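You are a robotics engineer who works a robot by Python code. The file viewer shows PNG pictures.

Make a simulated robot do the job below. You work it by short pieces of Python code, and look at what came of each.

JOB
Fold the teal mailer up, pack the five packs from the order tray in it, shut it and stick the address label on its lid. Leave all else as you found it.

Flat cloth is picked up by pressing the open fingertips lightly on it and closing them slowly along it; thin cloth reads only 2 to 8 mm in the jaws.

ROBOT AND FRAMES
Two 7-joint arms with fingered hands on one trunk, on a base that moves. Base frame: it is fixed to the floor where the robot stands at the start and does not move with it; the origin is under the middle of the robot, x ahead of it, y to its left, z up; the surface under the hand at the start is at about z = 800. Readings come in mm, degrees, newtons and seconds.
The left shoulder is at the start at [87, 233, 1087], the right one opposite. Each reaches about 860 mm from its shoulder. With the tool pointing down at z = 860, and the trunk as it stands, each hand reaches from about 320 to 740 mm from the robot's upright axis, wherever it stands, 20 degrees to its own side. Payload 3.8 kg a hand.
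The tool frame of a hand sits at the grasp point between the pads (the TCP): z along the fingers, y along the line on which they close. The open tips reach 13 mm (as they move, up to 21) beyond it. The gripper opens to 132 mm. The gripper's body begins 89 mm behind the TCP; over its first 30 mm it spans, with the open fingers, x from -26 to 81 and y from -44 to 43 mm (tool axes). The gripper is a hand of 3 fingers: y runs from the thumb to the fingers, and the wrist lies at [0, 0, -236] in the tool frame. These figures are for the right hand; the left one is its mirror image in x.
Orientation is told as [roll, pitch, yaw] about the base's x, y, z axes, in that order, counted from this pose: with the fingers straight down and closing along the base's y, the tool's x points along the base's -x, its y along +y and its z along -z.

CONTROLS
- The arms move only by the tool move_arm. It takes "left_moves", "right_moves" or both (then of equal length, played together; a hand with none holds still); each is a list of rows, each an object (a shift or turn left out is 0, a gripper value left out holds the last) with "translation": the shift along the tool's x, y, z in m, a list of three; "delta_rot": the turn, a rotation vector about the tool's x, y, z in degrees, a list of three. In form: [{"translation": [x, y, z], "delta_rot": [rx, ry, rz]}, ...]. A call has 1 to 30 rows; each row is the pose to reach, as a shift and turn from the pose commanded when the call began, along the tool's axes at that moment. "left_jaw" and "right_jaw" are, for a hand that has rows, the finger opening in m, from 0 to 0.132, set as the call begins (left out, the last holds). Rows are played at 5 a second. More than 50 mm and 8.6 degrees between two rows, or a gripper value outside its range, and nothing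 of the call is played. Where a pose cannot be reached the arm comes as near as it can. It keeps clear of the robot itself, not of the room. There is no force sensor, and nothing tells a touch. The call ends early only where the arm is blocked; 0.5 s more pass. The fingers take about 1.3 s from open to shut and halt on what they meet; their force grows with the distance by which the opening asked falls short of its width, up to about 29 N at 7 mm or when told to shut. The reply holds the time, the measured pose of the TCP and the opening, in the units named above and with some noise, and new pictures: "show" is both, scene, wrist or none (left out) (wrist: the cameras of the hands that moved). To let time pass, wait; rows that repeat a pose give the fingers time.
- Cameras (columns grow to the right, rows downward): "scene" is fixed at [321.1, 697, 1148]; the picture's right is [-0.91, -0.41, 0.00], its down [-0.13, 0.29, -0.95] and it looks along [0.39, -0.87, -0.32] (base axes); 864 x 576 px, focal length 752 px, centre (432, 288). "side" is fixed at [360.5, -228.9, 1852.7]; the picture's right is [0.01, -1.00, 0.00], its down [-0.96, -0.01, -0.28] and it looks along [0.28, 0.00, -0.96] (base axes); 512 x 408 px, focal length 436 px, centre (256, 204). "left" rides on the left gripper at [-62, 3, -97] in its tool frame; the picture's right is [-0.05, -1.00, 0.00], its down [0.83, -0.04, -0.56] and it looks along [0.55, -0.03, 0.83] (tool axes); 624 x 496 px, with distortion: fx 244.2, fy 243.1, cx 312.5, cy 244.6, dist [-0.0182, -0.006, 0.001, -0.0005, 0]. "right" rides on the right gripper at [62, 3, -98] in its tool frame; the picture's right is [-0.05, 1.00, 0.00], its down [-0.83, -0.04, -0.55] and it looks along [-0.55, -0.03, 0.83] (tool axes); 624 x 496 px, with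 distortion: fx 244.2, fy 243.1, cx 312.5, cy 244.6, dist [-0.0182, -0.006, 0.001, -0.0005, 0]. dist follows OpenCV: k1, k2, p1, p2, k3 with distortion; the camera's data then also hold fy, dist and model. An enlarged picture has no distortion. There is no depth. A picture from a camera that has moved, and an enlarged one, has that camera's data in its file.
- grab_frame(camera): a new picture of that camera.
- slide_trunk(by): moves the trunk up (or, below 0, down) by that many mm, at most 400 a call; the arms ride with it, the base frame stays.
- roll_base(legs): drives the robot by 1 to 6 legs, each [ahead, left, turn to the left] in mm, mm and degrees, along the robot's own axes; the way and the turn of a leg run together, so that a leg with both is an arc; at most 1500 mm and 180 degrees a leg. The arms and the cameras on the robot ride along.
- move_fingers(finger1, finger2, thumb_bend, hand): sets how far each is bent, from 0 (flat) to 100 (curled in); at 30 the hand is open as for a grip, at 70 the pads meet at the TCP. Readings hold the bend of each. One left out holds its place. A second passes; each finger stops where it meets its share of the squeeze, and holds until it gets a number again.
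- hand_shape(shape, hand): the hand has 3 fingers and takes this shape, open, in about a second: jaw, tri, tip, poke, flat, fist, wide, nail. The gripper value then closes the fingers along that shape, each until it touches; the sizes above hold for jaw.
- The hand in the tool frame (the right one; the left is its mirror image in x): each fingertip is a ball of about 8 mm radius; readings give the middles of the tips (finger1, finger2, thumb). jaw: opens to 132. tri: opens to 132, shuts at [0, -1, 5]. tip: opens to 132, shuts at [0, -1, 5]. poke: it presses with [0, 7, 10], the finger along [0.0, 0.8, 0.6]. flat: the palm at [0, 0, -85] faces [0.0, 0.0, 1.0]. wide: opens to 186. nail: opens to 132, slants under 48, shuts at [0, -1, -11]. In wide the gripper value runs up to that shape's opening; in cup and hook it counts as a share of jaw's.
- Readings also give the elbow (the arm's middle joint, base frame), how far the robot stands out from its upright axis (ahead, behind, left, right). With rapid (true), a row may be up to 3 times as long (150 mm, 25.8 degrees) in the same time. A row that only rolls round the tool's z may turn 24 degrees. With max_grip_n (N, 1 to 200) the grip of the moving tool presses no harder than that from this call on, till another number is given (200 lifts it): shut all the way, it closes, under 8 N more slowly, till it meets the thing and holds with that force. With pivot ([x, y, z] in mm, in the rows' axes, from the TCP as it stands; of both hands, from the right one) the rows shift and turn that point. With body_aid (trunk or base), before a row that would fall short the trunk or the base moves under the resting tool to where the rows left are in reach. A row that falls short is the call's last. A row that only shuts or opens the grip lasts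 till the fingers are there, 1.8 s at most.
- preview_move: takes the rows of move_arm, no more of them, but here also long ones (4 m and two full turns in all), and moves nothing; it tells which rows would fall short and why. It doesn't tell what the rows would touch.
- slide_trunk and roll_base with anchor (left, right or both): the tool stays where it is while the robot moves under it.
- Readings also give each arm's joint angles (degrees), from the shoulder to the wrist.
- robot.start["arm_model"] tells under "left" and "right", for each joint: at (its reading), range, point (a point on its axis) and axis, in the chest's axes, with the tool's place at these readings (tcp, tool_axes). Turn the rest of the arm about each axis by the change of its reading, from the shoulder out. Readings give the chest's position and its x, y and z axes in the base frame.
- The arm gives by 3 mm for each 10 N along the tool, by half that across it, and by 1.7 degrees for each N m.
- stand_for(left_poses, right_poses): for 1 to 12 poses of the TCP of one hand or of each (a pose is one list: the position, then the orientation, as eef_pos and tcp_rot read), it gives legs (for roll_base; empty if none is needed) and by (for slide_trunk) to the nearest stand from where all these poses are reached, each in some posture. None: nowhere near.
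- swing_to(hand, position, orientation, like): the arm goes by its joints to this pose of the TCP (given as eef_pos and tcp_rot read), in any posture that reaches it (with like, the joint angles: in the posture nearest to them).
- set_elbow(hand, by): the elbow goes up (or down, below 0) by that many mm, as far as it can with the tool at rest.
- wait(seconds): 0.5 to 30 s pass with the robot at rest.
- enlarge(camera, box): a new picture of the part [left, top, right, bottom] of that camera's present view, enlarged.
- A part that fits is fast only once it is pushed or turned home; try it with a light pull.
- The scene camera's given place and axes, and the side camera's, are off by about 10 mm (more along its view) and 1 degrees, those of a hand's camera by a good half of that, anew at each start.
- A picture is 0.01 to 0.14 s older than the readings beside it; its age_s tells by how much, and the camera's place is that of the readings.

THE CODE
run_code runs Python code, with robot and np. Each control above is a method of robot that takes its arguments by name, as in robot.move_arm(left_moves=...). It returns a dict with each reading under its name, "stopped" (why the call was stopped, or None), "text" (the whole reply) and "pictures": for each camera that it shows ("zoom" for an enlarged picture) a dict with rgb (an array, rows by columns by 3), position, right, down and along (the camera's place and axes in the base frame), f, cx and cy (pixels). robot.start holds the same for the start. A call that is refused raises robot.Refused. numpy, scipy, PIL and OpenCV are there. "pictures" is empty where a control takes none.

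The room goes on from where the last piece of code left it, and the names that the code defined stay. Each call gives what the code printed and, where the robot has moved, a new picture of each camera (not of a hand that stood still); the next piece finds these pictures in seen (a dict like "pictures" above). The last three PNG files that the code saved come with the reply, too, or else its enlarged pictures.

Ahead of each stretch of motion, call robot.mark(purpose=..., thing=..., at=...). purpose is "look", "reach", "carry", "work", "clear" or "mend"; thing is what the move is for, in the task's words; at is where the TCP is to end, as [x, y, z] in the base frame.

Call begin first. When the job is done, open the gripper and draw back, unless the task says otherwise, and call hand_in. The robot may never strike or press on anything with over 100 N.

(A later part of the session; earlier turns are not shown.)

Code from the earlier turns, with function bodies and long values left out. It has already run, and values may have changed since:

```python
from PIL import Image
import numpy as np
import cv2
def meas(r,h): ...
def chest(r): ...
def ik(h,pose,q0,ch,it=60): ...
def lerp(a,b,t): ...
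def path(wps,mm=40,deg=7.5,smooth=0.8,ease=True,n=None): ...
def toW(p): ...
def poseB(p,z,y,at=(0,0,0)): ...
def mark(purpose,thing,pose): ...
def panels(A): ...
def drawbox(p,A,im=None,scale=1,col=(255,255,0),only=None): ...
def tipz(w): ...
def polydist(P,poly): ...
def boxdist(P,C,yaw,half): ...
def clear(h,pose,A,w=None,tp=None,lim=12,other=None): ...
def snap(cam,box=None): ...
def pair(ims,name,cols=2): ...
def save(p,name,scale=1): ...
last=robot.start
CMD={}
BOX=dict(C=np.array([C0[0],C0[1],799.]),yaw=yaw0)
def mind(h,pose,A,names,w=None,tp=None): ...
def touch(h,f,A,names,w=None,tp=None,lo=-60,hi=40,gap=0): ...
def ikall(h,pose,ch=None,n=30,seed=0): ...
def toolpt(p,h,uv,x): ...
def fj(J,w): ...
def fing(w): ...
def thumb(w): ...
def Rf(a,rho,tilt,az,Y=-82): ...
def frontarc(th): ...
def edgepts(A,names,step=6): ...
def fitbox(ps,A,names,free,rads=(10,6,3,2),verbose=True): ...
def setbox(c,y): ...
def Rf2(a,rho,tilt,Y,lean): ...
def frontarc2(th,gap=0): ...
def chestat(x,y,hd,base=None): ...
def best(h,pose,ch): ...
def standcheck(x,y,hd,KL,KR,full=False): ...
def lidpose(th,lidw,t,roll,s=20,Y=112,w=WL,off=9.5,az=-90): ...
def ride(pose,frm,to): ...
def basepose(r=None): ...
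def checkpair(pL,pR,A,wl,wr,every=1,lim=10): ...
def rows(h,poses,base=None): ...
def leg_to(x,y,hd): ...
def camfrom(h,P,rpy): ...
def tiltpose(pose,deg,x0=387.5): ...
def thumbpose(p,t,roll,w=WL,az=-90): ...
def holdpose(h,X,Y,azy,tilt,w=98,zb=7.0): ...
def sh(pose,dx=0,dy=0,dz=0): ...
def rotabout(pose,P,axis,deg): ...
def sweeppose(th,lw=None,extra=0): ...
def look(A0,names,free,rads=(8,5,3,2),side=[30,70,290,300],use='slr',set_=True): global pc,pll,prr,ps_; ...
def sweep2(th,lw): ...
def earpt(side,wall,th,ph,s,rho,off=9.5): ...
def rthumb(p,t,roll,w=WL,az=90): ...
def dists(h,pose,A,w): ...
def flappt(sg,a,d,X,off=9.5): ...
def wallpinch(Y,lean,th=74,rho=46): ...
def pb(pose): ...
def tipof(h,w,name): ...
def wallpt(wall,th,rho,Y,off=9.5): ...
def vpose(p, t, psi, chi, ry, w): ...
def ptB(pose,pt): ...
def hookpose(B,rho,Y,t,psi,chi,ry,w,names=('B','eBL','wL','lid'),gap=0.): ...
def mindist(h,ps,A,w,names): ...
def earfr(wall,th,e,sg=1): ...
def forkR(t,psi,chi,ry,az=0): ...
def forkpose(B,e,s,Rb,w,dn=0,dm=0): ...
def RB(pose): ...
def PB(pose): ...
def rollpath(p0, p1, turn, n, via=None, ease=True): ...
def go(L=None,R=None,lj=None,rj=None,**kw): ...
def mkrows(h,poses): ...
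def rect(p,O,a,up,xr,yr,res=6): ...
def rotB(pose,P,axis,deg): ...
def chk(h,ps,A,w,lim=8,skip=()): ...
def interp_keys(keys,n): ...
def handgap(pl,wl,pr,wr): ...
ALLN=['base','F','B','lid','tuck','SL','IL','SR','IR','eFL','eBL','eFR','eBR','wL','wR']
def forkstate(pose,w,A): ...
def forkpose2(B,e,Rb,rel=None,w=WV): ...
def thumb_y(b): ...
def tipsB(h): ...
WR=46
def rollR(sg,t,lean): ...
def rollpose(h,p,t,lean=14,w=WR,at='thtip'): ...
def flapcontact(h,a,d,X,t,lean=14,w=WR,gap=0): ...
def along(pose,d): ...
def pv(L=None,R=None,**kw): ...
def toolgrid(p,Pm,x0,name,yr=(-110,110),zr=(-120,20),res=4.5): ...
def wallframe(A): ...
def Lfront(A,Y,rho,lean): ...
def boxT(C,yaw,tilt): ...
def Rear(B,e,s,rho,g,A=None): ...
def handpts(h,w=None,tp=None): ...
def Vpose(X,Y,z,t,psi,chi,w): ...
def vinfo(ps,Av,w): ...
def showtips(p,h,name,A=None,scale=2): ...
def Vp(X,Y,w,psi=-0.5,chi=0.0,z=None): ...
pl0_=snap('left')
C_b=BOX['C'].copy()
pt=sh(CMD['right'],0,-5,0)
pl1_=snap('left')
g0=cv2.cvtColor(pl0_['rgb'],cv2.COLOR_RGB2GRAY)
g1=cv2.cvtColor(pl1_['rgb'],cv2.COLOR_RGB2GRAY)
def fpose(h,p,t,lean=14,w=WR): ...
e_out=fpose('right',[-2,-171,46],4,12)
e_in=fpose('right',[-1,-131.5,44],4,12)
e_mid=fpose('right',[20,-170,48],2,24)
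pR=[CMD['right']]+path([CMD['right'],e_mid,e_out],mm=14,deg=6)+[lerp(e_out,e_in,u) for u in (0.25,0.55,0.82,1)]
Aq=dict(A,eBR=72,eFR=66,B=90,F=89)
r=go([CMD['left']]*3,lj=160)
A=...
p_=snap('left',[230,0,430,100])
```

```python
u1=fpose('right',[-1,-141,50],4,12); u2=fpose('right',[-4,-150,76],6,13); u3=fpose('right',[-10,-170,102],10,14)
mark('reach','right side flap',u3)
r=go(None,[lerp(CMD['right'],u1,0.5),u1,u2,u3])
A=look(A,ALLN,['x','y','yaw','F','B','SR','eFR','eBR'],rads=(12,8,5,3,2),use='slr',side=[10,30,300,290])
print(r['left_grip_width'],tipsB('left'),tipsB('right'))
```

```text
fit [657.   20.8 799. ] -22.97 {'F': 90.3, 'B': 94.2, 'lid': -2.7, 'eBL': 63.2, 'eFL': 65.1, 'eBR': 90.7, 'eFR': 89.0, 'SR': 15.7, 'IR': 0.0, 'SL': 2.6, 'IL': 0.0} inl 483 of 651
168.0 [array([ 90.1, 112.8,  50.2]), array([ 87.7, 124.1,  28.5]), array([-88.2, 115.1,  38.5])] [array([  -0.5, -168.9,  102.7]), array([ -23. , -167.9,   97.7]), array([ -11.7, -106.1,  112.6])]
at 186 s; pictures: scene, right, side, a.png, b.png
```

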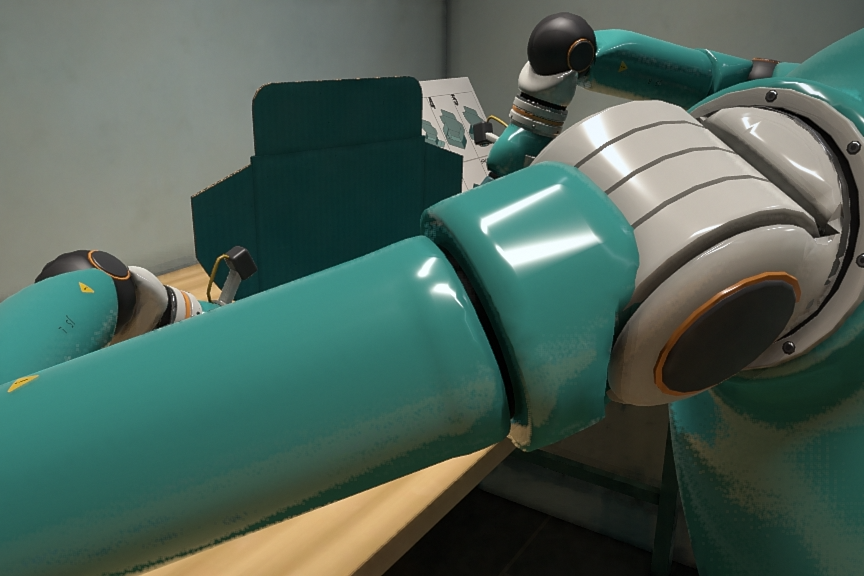

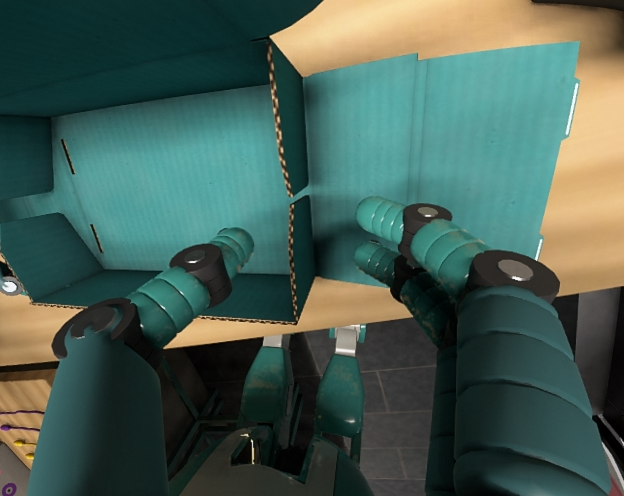

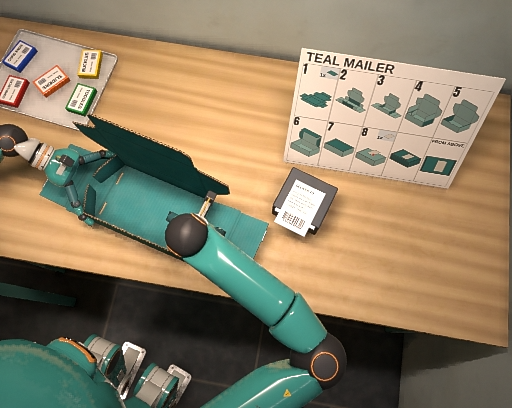

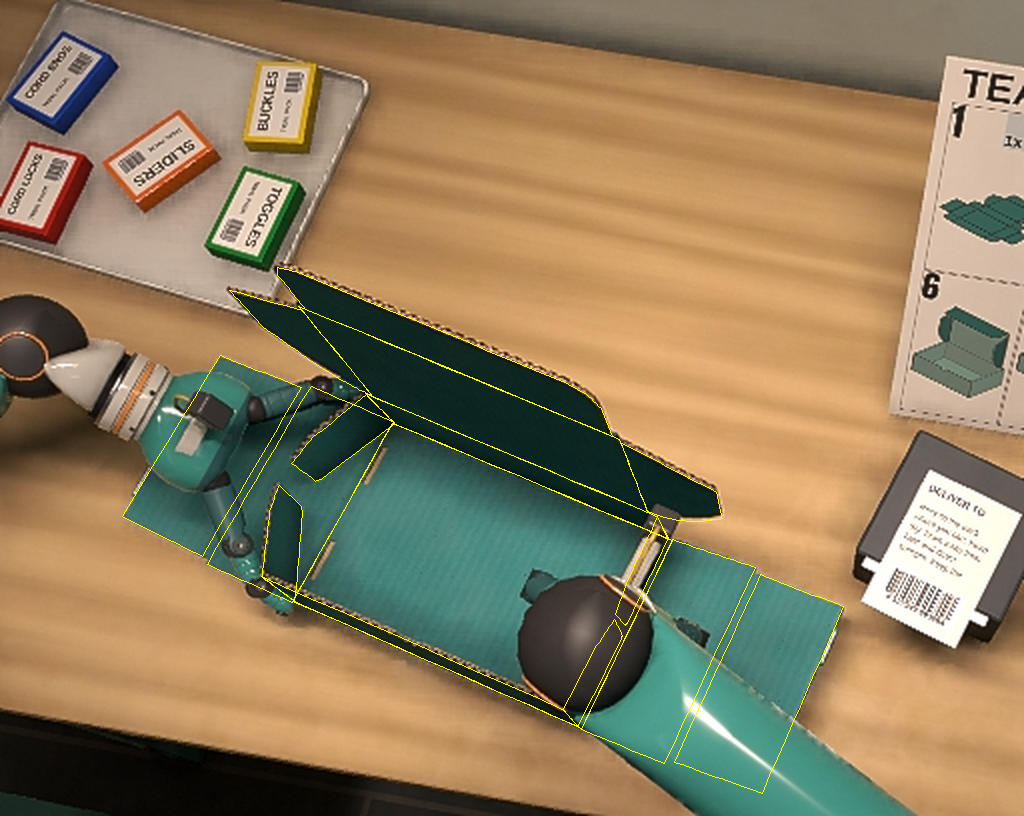

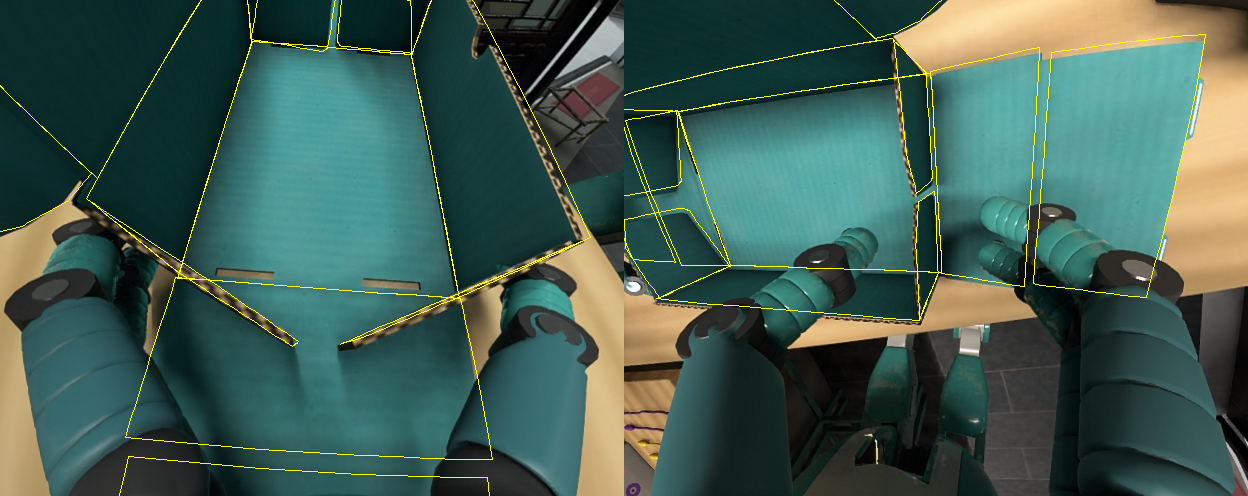

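```python
def fcontact(h,a,d,X,t,lean=14,w=WR,gap=0):
    sg=1 if h=='left' else -1; k='L' if sg>0 else 'R'
    Ah=dict(A); Ah['S'+k]=a; Ah['I'+k]=0
    lo,hi=6,30
    for it in range(10):
        m=(lo+hi)/2; ps=fpose(h,flappt(sg,a,d,X,m),t,lean,w)
        if mindist(h,ps,Ah,w,('S'+k,'I'+k))<gap: lo=m
        else: hi=m
    return ps,m
XR_=-10
g0,m=fcontact('right',12.5,147,XR_,36,10,gap=2.5); print(pb(g0),m,chk('right',[g0],dict(A,SR=13),WR,20))
gpre=sh(g0,0,-24,-1); ghi=sh(g0,0,-28,34); gm=fpose('right',[-12,-255,105],24,12)
pA=path([CMD['right'],gm,ghi,gpre,g0],mm=26,deg=7)
print(len(pA),chk('right',pA[:-2],dict(A,SR=14),WR,18),chk('right',pA[-2:],dict(A,SR=13),WR,18))
keys=[(17,146,36),(24,145,36),(33,144,35),(43,143,33),(52,142,31),(59,142,30)]
pU=[fcontact('right',a,d,XR_,t,10)[0] for a,d,t in keys]
print(chk('right',pU,[dict(A,SR=k[0]) for k in keys],WR,18),pv(None,pA+pU))
```

```text
P[ -10.8 -251.1   40.9] x[ 0.98 -0.1   0.14] y[-0.   -0.81 -0.59] z[ 0.17  0.58 -0.8 ] 14.2265625 {'IR': (3.9, 0), 'table': (7.1, 0)}
10 {'IR': (7.8, 7)} {'IR': (3.9, 1), 'table': (7.1, 1)}
{'IR': (-0.0, 1)} every row is in reach
at 186 s; pictures: scene, side
```

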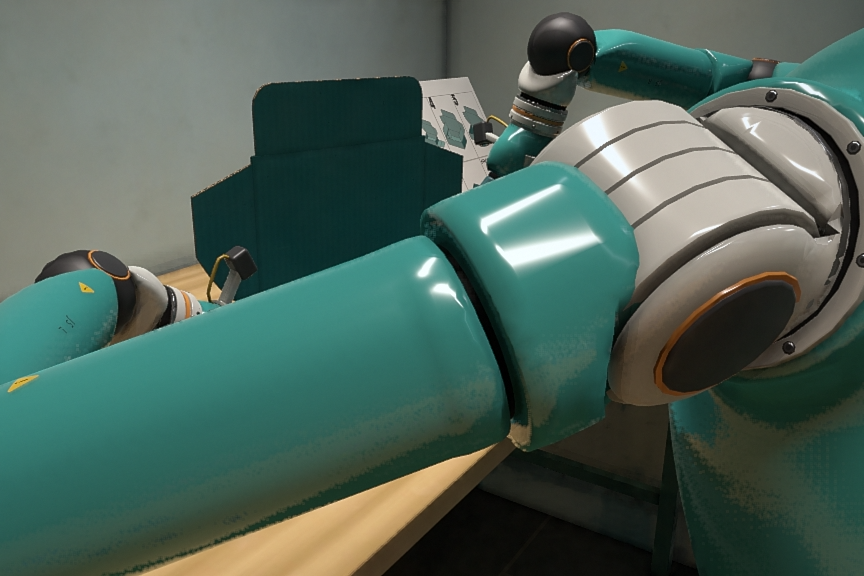

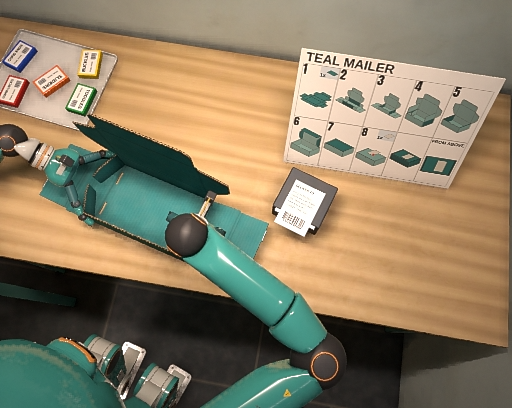

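```python
gpre=sh(g0,0,-26,-1); ghi=sh(g0,0,-36,32)
pA=path([CMD['right'],gm,ghi,gpre,g0],mm=24,deg=7)
print(len(pA),chk('right',pA[:-2],dict(A,SR=14),WR,18))
mark('reach','right side flap',g0)
r=go(None,pA)
A=look(dict(A,SR=14),ALLN,['x','y','yaw','SR'],rads=(6,3,2),use='slr',side=[10,30,300,290])
print(r['left_grip_width'],tipsB('left'),tipsB('right'))
```

```text
11 {'IR': (12.4, 8), 'table': (17.8, 8)}
fit [657.3  21.2 799. ] -23.04 {'F': 90.3, 'B': 94.2, 'lid': -2.7, 'eBL': 63.2, 'eFL': 65.1, 'eBR': 90.7, 'eFR': 89.0, 'SR': 13.8, 'IR': 0.0, 'SL': 2.6, 'IL': 0.0} inl 577 of 721
168.4 [array([ 89.8, 112.8,  51. ]), array([ 88.2, 124. ,  28.9]), array([-88.5, 115.4,  38.6])] [array([   1.5, -272.6,   18.9]), array([ -21.4, -270.6,   16.2]), array([ -10.1, -221. ,   55.9])]
at 188 s; pictures: scene, right, side, a.png, b.png
```

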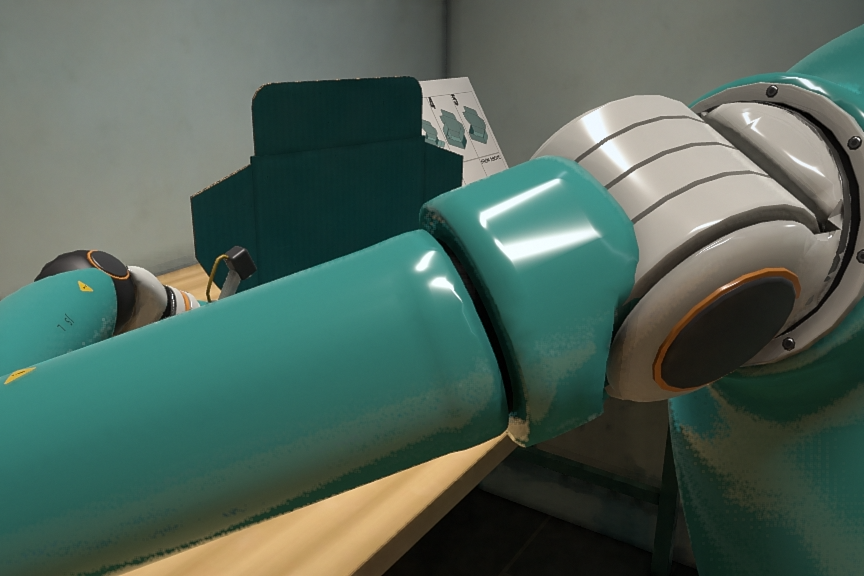

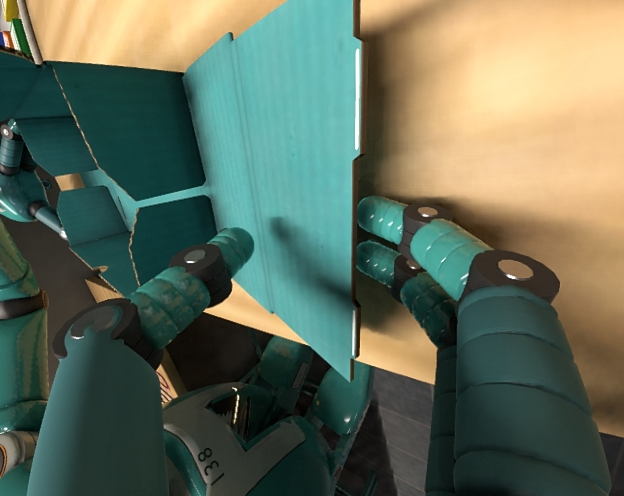

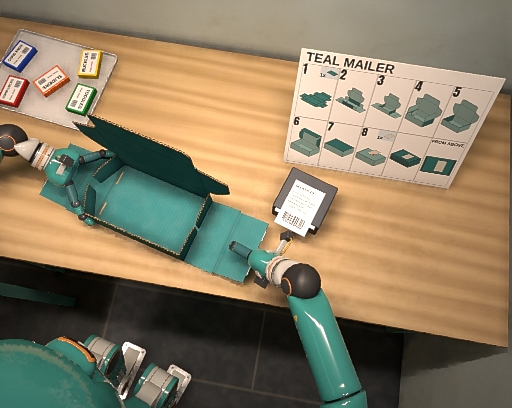

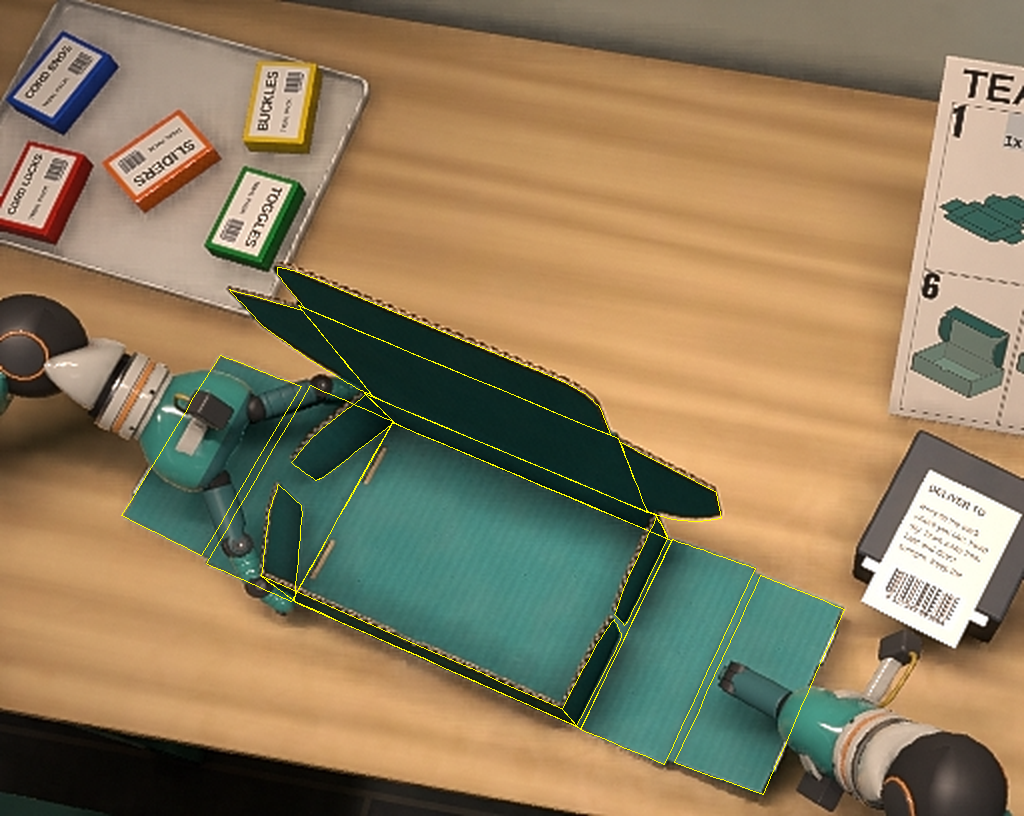

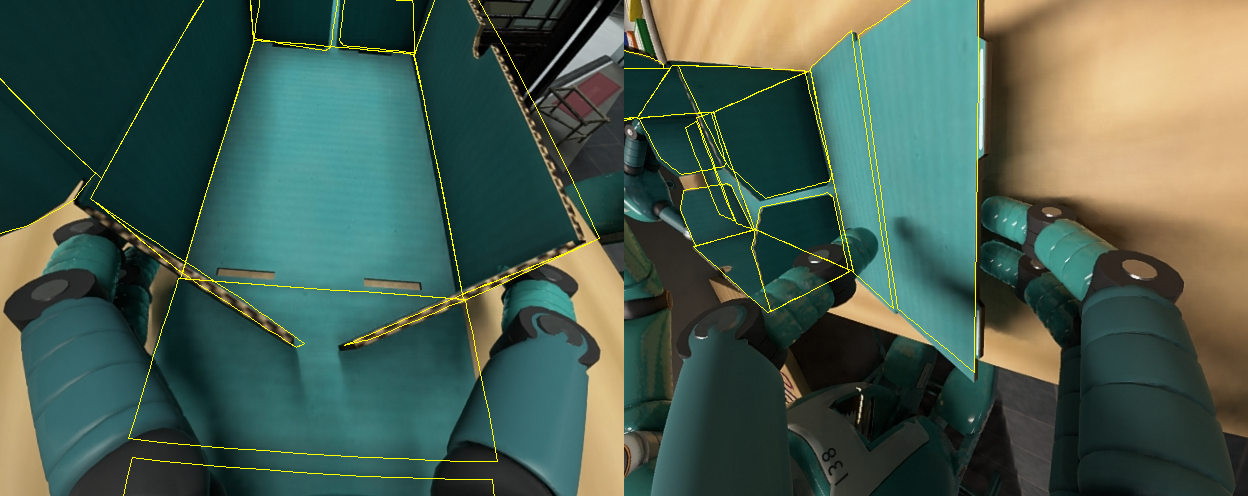

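```python
pU=[fcontact('right',a,d,XR_,t,10)[0] for a,d,t in keys]
mark('work','right side wall of the mailer',pU[-1])
r=go(None,pU)
A=look(dict(A,SR=57,IR=3),ALLN,['x','y','yaw','SR','IR'],rads=(10,6,3,2),use='slr',side=[10,30,300,290])
print(r['left_grip_width'],tipsB('left'),tipsB('right'))
```

```text
fit [657.3  21.2 799. ] -23.0 {'F': 90.3, 'B': 94.2, 'lid': -2.7, 'eBL': 63.2, 'eFL': 65.1, 'eBR': 90.7, 'eFR': 89.0, 'SR': 56.6, 'IR': 3.9, 'SL': 2.6, 'IL': 0.0} inl 646 of 766
167.7 [array([ 90. , 112.9,  51.1]), array([ 88.3, 124. ,  29. ]), array([-88.3, 115.2,  38.7])] [array([   2.8, -206.6,  116.8]), array([ -20.1, -204.8,  113.9]), array([  -8.6, -151.3,  148.1])]
at 190 s; pictures: scene, right, side, a.png, b.png
```

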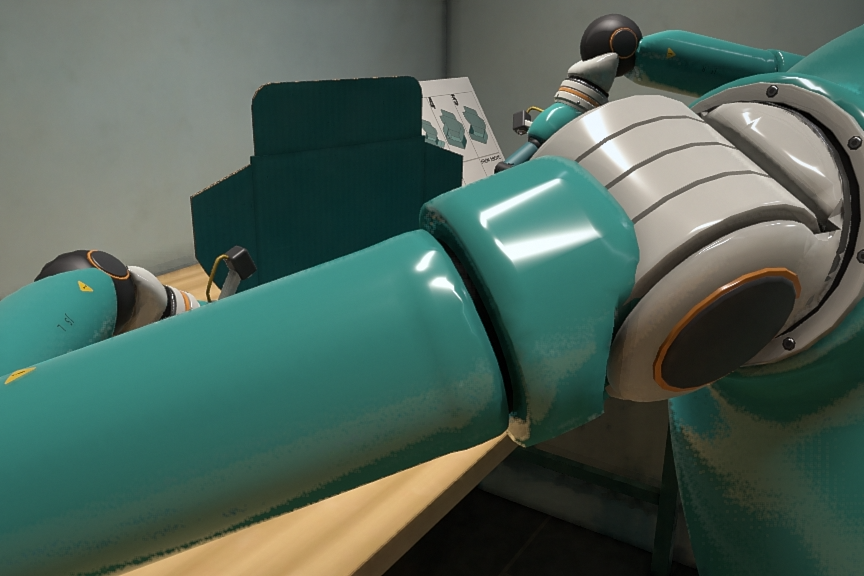

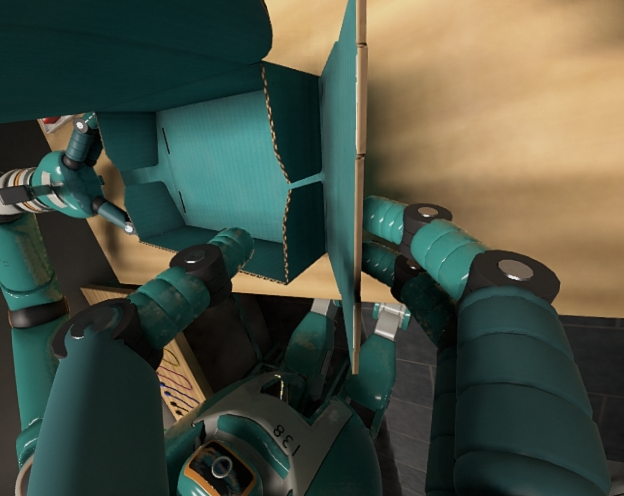

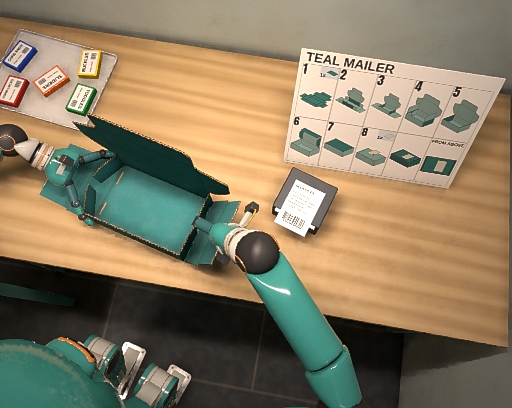

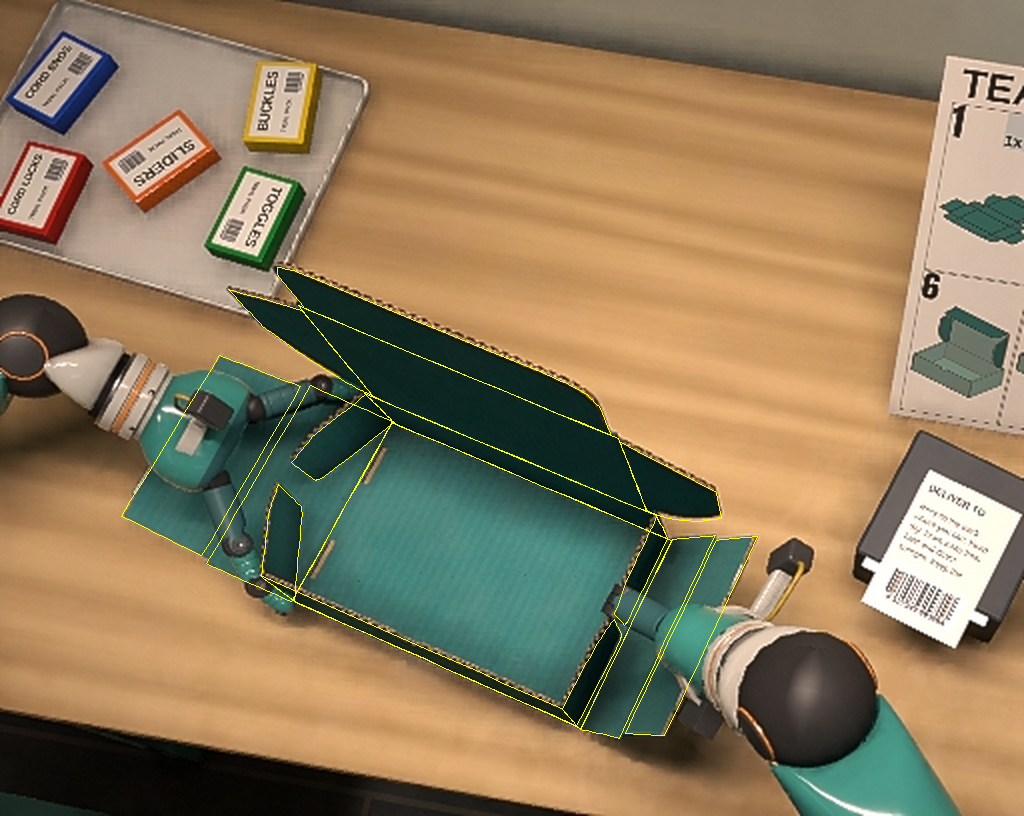

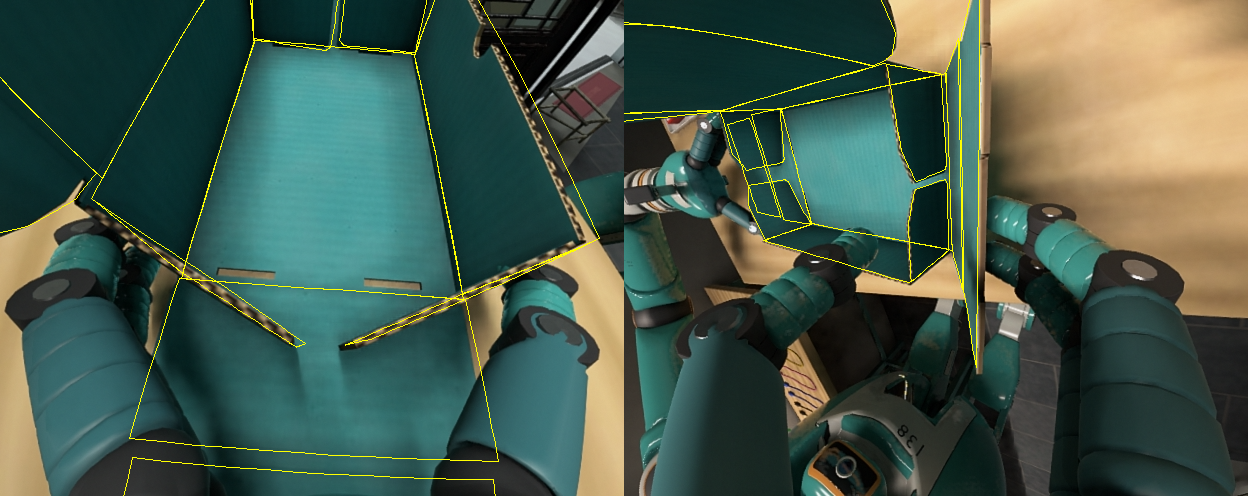

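```python
s1=fcontact('right',49,146,XR_,32,11)[0]; s2=fcontact('right',39,152,XR_,34,12)[0]
s3=fpose('right',flappt(-1,35,180,XR_,8),36,13)
s4=rollpose('right',[XR_,-278,116],39); s5=rollpose('right',[XR_,-281,94],40)
pS=path([CMD['right'],s1,s2,s3,s4,s5],mm=20)
print(len(pS),chk('right',pS[4:],dict(A,SR=39,IR=0),WR,20),pv(None,pS))
mark('reach','right side flap, thumb under its tip',s5)
r=go(None,pS)
A=look(dict(A,SR=35,IR=0),ALLN,['x','y','yaw','SR'],rads=(14,8,5,3,2),use='slr',side=[10,30,300,290])
print(r['left_grip_width'],tipsB('left'),tipsB('right'))
```

```text
9 {'IR': (17.1, 2)} every row is in reach
fit [656.9  21.3 799. ] -23.17 {'F': 90.3, 'B': 94.2, 'lid': -2.7, 'eBL': 63.2, 'eFL': 65.1, 'eBR': 90.7, 'eFR': 89.0, 'SR': 30.3, 'IR': 0.0, 'SL': 2.6, 'IL': 0.0} inl 547 of 703
168.3 [array([ 91.8, 113.2,  50.2]), array([ 88.2, 124.3,  29. ]), array([-88.4, 115. ,  38.7])] [array([   1.7, -328.9,   51.8]), array([ -20.9, -325.7,   48. ]), array([  -9.8, -279.5,   91.7])]
at 192 s; pictures: scene, right, side, a.png, b.png
```

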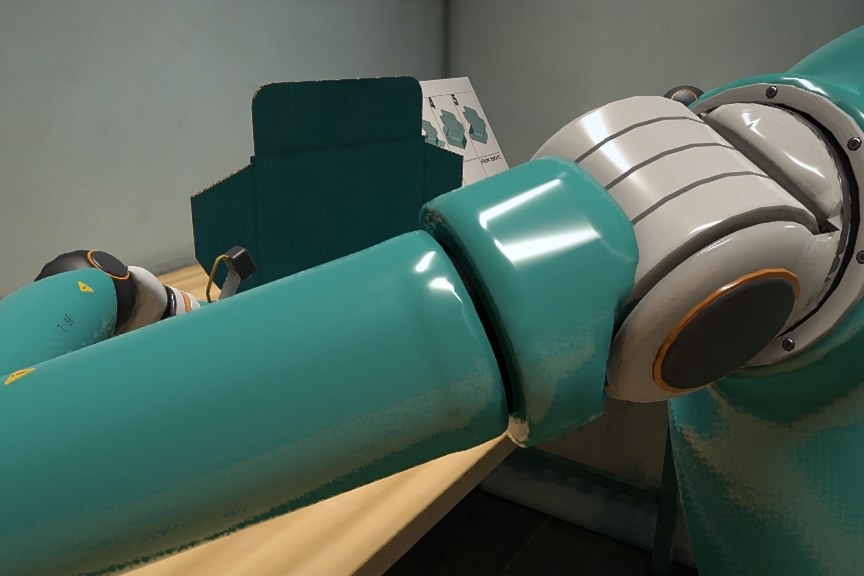

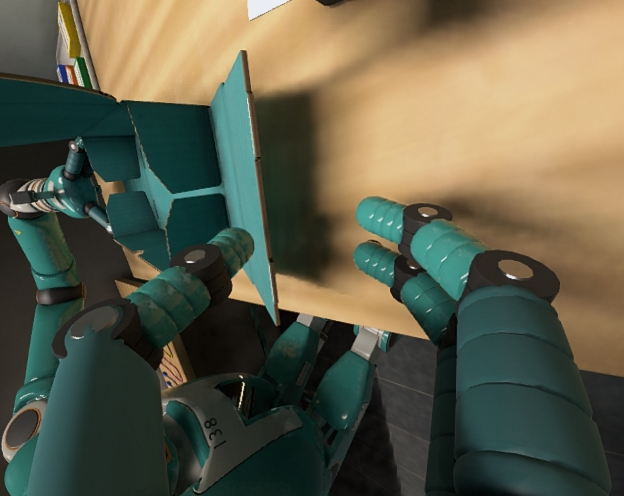

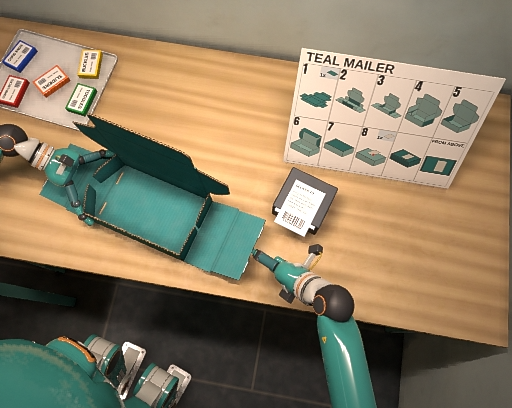

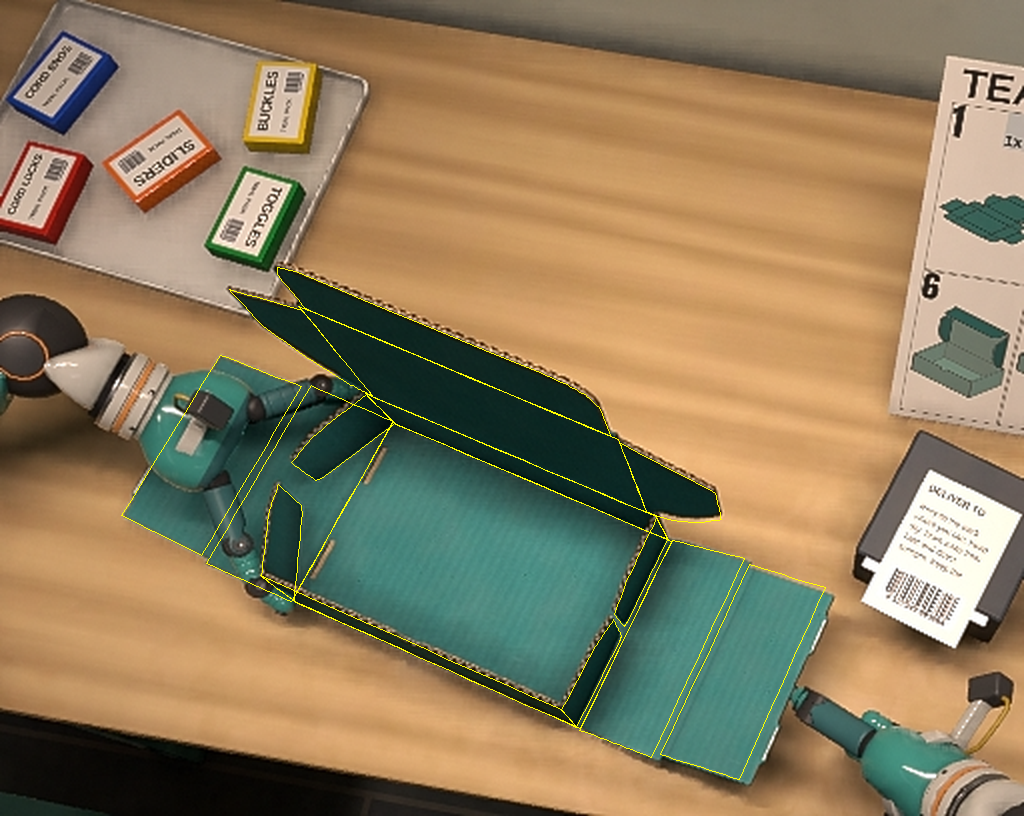

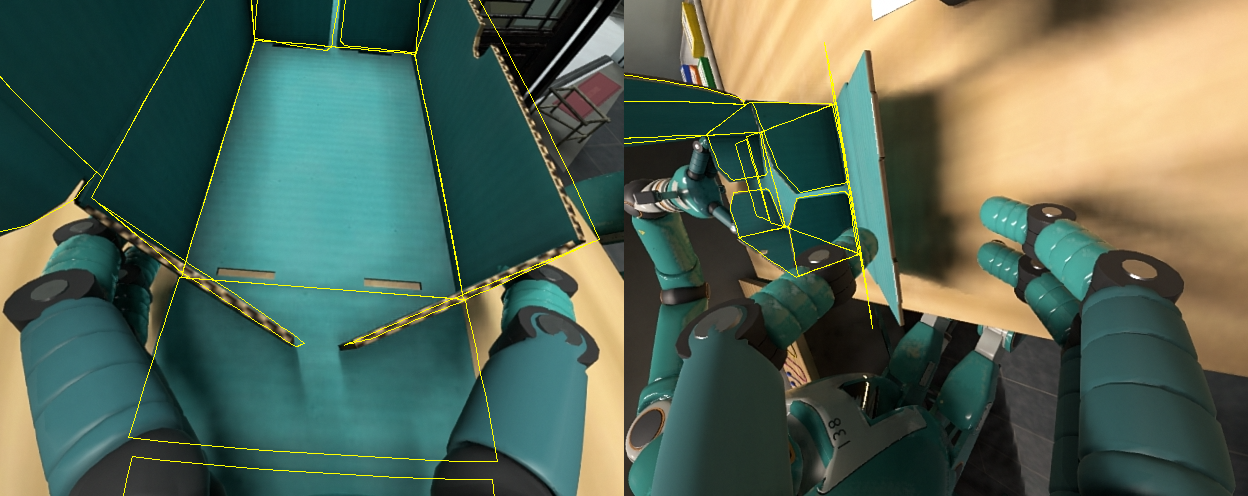

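```python
pr_=snap('right'); ps_=snap('side',[10,30,300,290])
A=dict(A,SR=22)
A=look(A,['SR','IR','base','eFR','eBR'],['SR'],rads=(8,5,3,2),use='sr',side=[10,30,300,290],set_=False)
a0=A['SR']
for w,t in ((20,55),(20,50),(14,56),(26,48)):
    ps,m=flapcontact('right',a0,151,XR_,t,10,w,gap=1.5)
    print(w,t,round(m,1),ptB(ps,tipof('right',w,'thtip')).round(0),chk('right',[ps],A,w,30),np.round(ik('right',ps,np.array(last['right_joint angles']),chest(last))[0]),np.round(ik('right',ps,np.array(last['right_joint angles']),chest(last))[2][3]))
print(last['right_elbow'])
```

```text
fit [656.9  21.3 799. ] -23.17 {'F': 90.3, 'B': 94.2, 'lid': -2.7, 'eBL': 63.2, 'eFL': 65.1, 'eBR': 90.7, 'eFR': 89.0, 'SR': 23.9, 'IR': 0.0, 'SL': 2.6, 'IL': 0.0} inl 235 of 263
20 55 16.8 [ -10. -271.   47.] {'IR': (1.5, 0), 'table': (2.3, 0), 'label': (29.2, 0)} [ 53.  85. -36.  99. -42.  53. -84.] [ 130. -378. 1029.]
20 50 19.5 [ -10. -272.   45.] {'IR': (1.5, 0), 'table': (3.7, 0)} [ 55.  86. -38. 101. -48.  52. -79.] [ 133. -379. 1039.]
14 56 17.0 [ -10. -271.   47.] {'IR': (1.5, 0), 'table': (5.6, 0), 'label': (29.1, 0)} [ 52.  84. -36.  99. -41.  53. -85.] [ 130. -378. 1027.]
26 48 19.7 [ -10. -272.   45.] {'IR': (1.5, 0), 'table': (1.1, 0)} [ 56.  86. -39. 102. -50.  52. -77.] [ 134. -380. 1042.]
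[119.9, -379.0, 1087.8]
at 192 s; pictures: a.png, b.png
```

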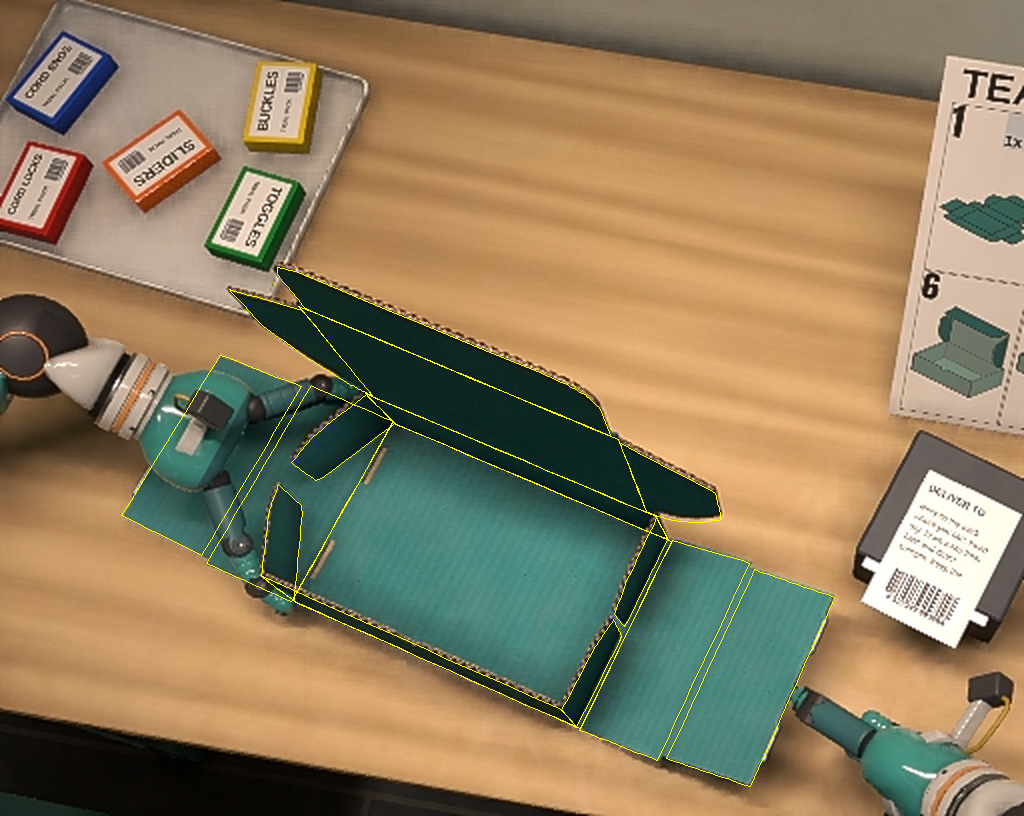

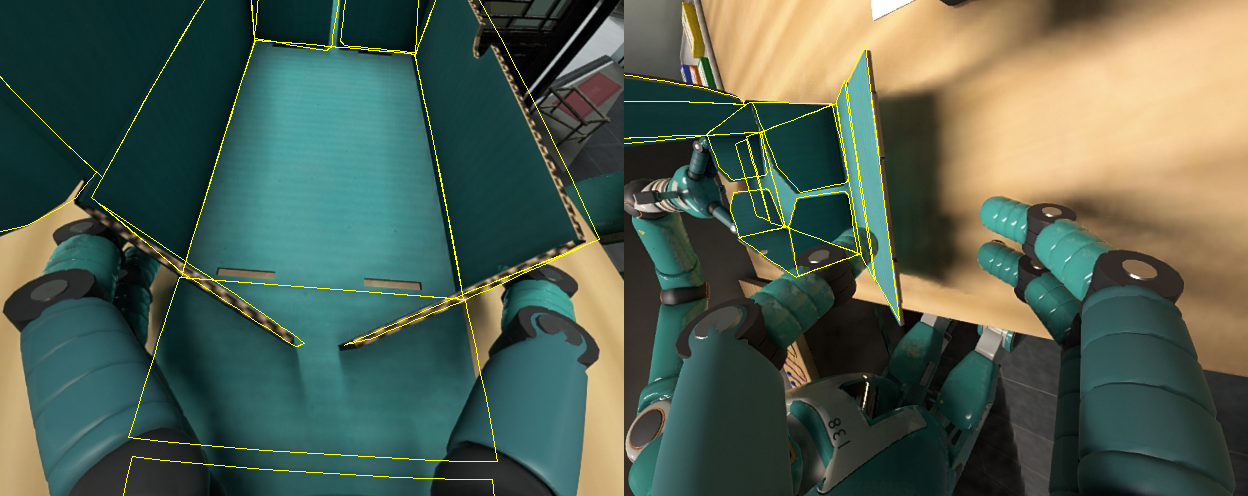

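```python
w=16
c0,m=flapcontact('right',a0,155,XR_,51,10,w,gap=2); print(ptB(c0,tipof('right',w,'thtip')).round(0),chk('right',[c0],A,w,30))
pA=path([CMD['right'],sh(c0,0,-14,18),sh(c0,0,-6,2),c0],mm=14,deg=5)
keys=[(28,153,51),(34,151,50),(41,149,49),(48,147,48),(54,145,47),(58,144,46)]
pU=[flapcontact('right',a,d,XR_,t,10+(a-24)*0.1,w)[0] for a,d,t in keys]
print(len(pA),chk('right',pA,A,w,12),chk('right',pA[:2],A,40,12),chk('right',pU,[dict(A,SR=k[0]) for k in keys],w,14))
s_=pv(None,pA+pU); print(s_)
c_=chk('right',pA,A,w,12)
if s_.startswith('every') and c_.get('table',(9,))[0]>6 and c_['IR'][0]>1:
    r=go(None,pA,rj=w)
    print(r['right_grip_width'],tipsB('right'))
    mark('work','right side wall of the mailer',pU[-1])
    r=go(None,pU)
    A=look(dict(A,SR=56,IR=3),ALLN,['x','y','yaw','SR','IR'],rads=(12,8,5,3,2),use='slr',side=[10,30,300,290])
    print(r['left_grip_width'],tipsB('left'),tipsB('right'))
```

```text
[ -10. -274.   50.] {'IR': (2.0, 0), 'table': (10.5, 0)}
6 {'IR': (2.0, 5), 'table': (10.5, 5)} {} {'IR': (-0.0, 5)}
every row is in reach
16.3 [array([   3.2, -293.7,   22.4]), array([ -21. , -290.3,   21.2]), array([  -9.4, -271.9,   47.7])]
fit [657.3  21.1 799. ] -22.97 {'F': 90.3, 'B': 94.2, 'lid': -2.7, 'eBL': 63.2, 'eFL': 65.1, 'eBR': 90.7, 'eFR': 89.0, 'SR': 55.6, 'IR': 6.9, 'SL': 2.6, 'IL': 0.0} inl 616 of 734
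167.9 [array([ 89.6, 113.4,  50.9]), array([ 88.3, 124.1,  29.1]), array([-88.4, 115.5,  38.6])] [array([   0.6, -235.9,   92.1]), array([ -23.5, -231.7,   87.9]), array([ -11.9, -211.2,  116.1])]
at 195 s; pictures: scene, right, side, a.png, b.png
```

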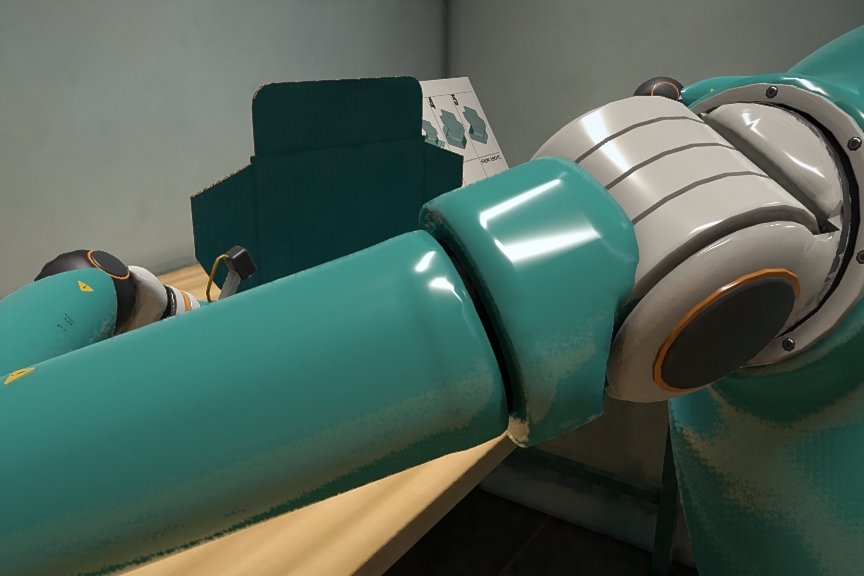

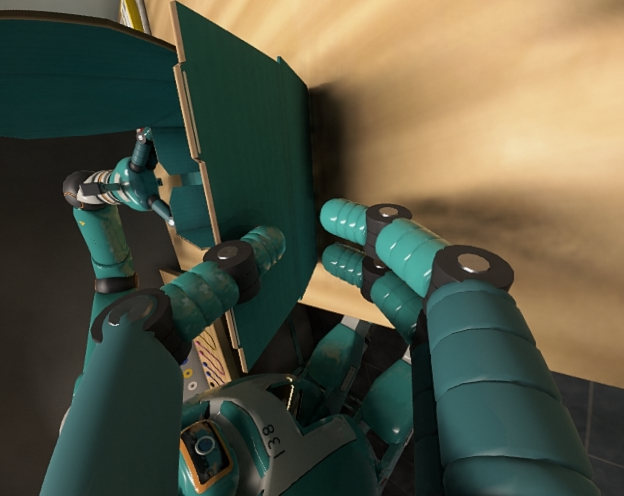

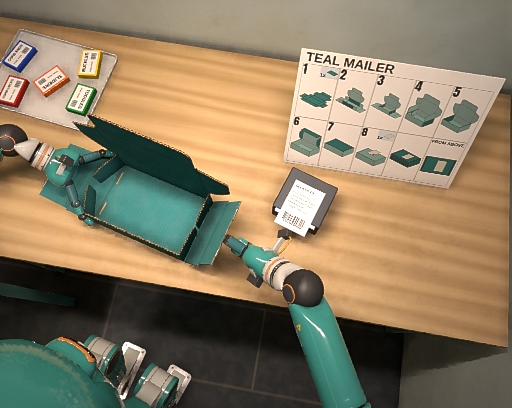

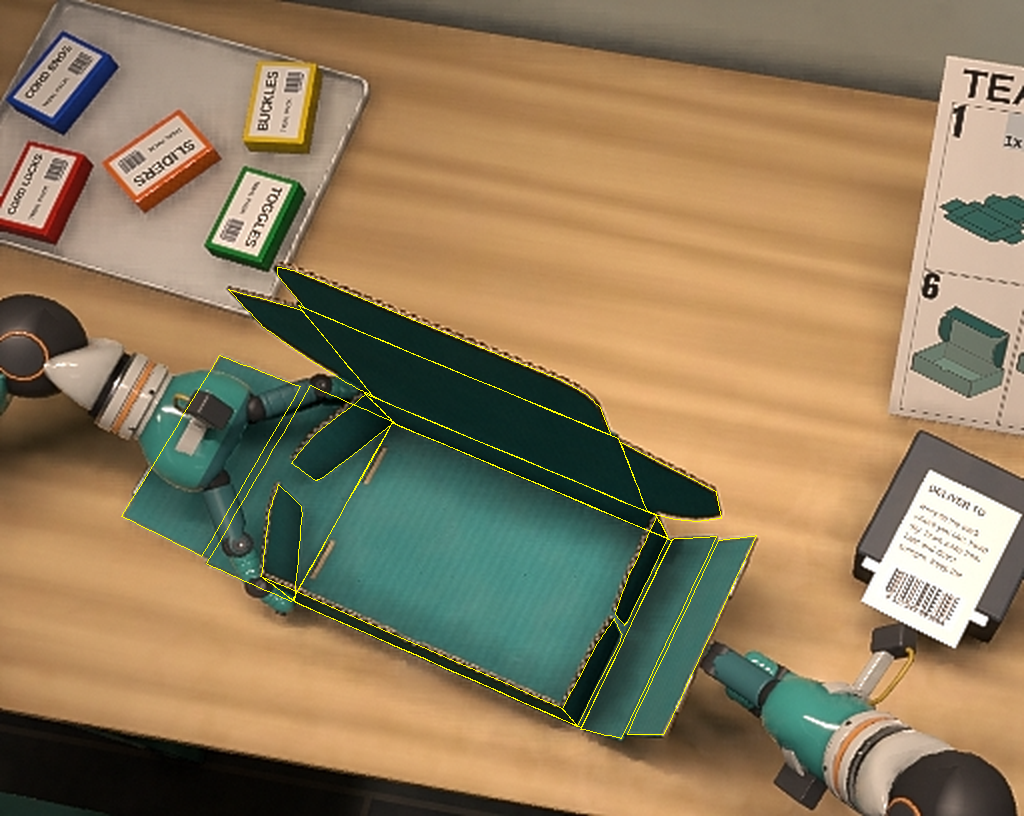

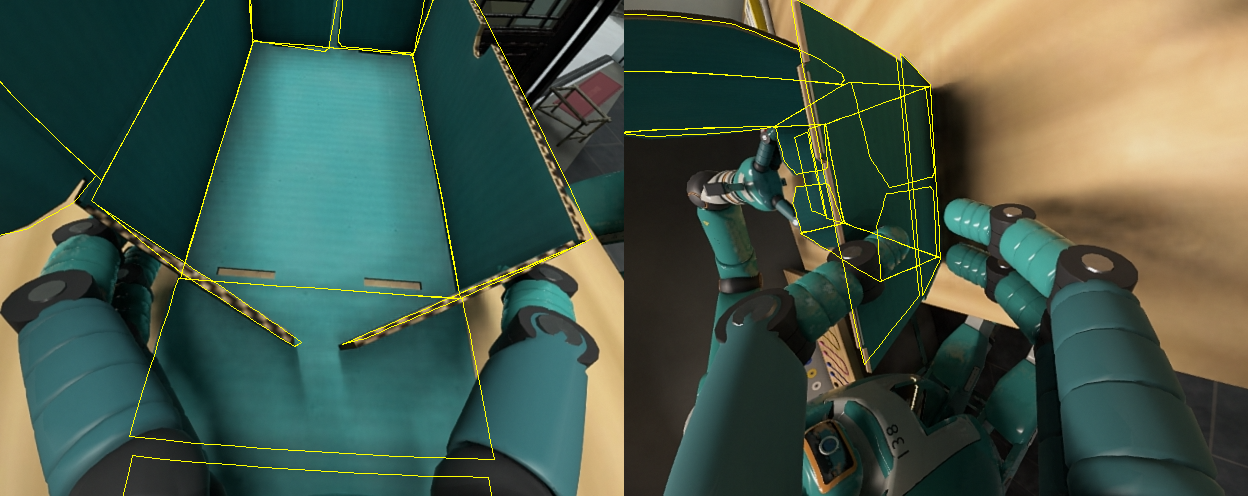

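```python
c58=flapcontact('right',58,141,XR_,42,14,WR)[0]
r=go([CMD['left']]*3,[lerp(CMD['right'],c58,0.75),c58,c58],lj=175.5,rj=WR)
A=look(dict(A,B=91,F=89,SL=8),ALLN,['x','y','yaw','F','B','SR','IR','SL'],rads=(10,6,3,2),use='slr',side=[10,30,300,290])
print(r['left_grip_width'],r['right_grip_width'],tipsB('left'),tipsB('right')); showtips(snap('left'),'left','c.png',A)
```

```text
fit [656.   23.6 799. ] -23.28 {'F': 88.1, 'B': 89.7, 'lid': -2.7, 'eBL': 63.2, 'eFL': 65.1, 'eBR': 90.7, 'eFR': 89.0, 'SR': 55.5, 'IR': 8.6, 'SL': 7.5, 'IL': 0.0} inl 577 of 700
173.7 53.0 [array([ 97.6, 113.6,  49.6]), array([ 92.2, 125. ,  28.5]), array([-92.4, 115.1,  39.2])] [array([   3.7, -258.8,   71.2]), array([ -19.3, -254.6,   66.7]), array([  -8.1, -206.2,  117.7])]
at 197 s; pictures: scene, right, left, side, a.png, b.png, c.png
```

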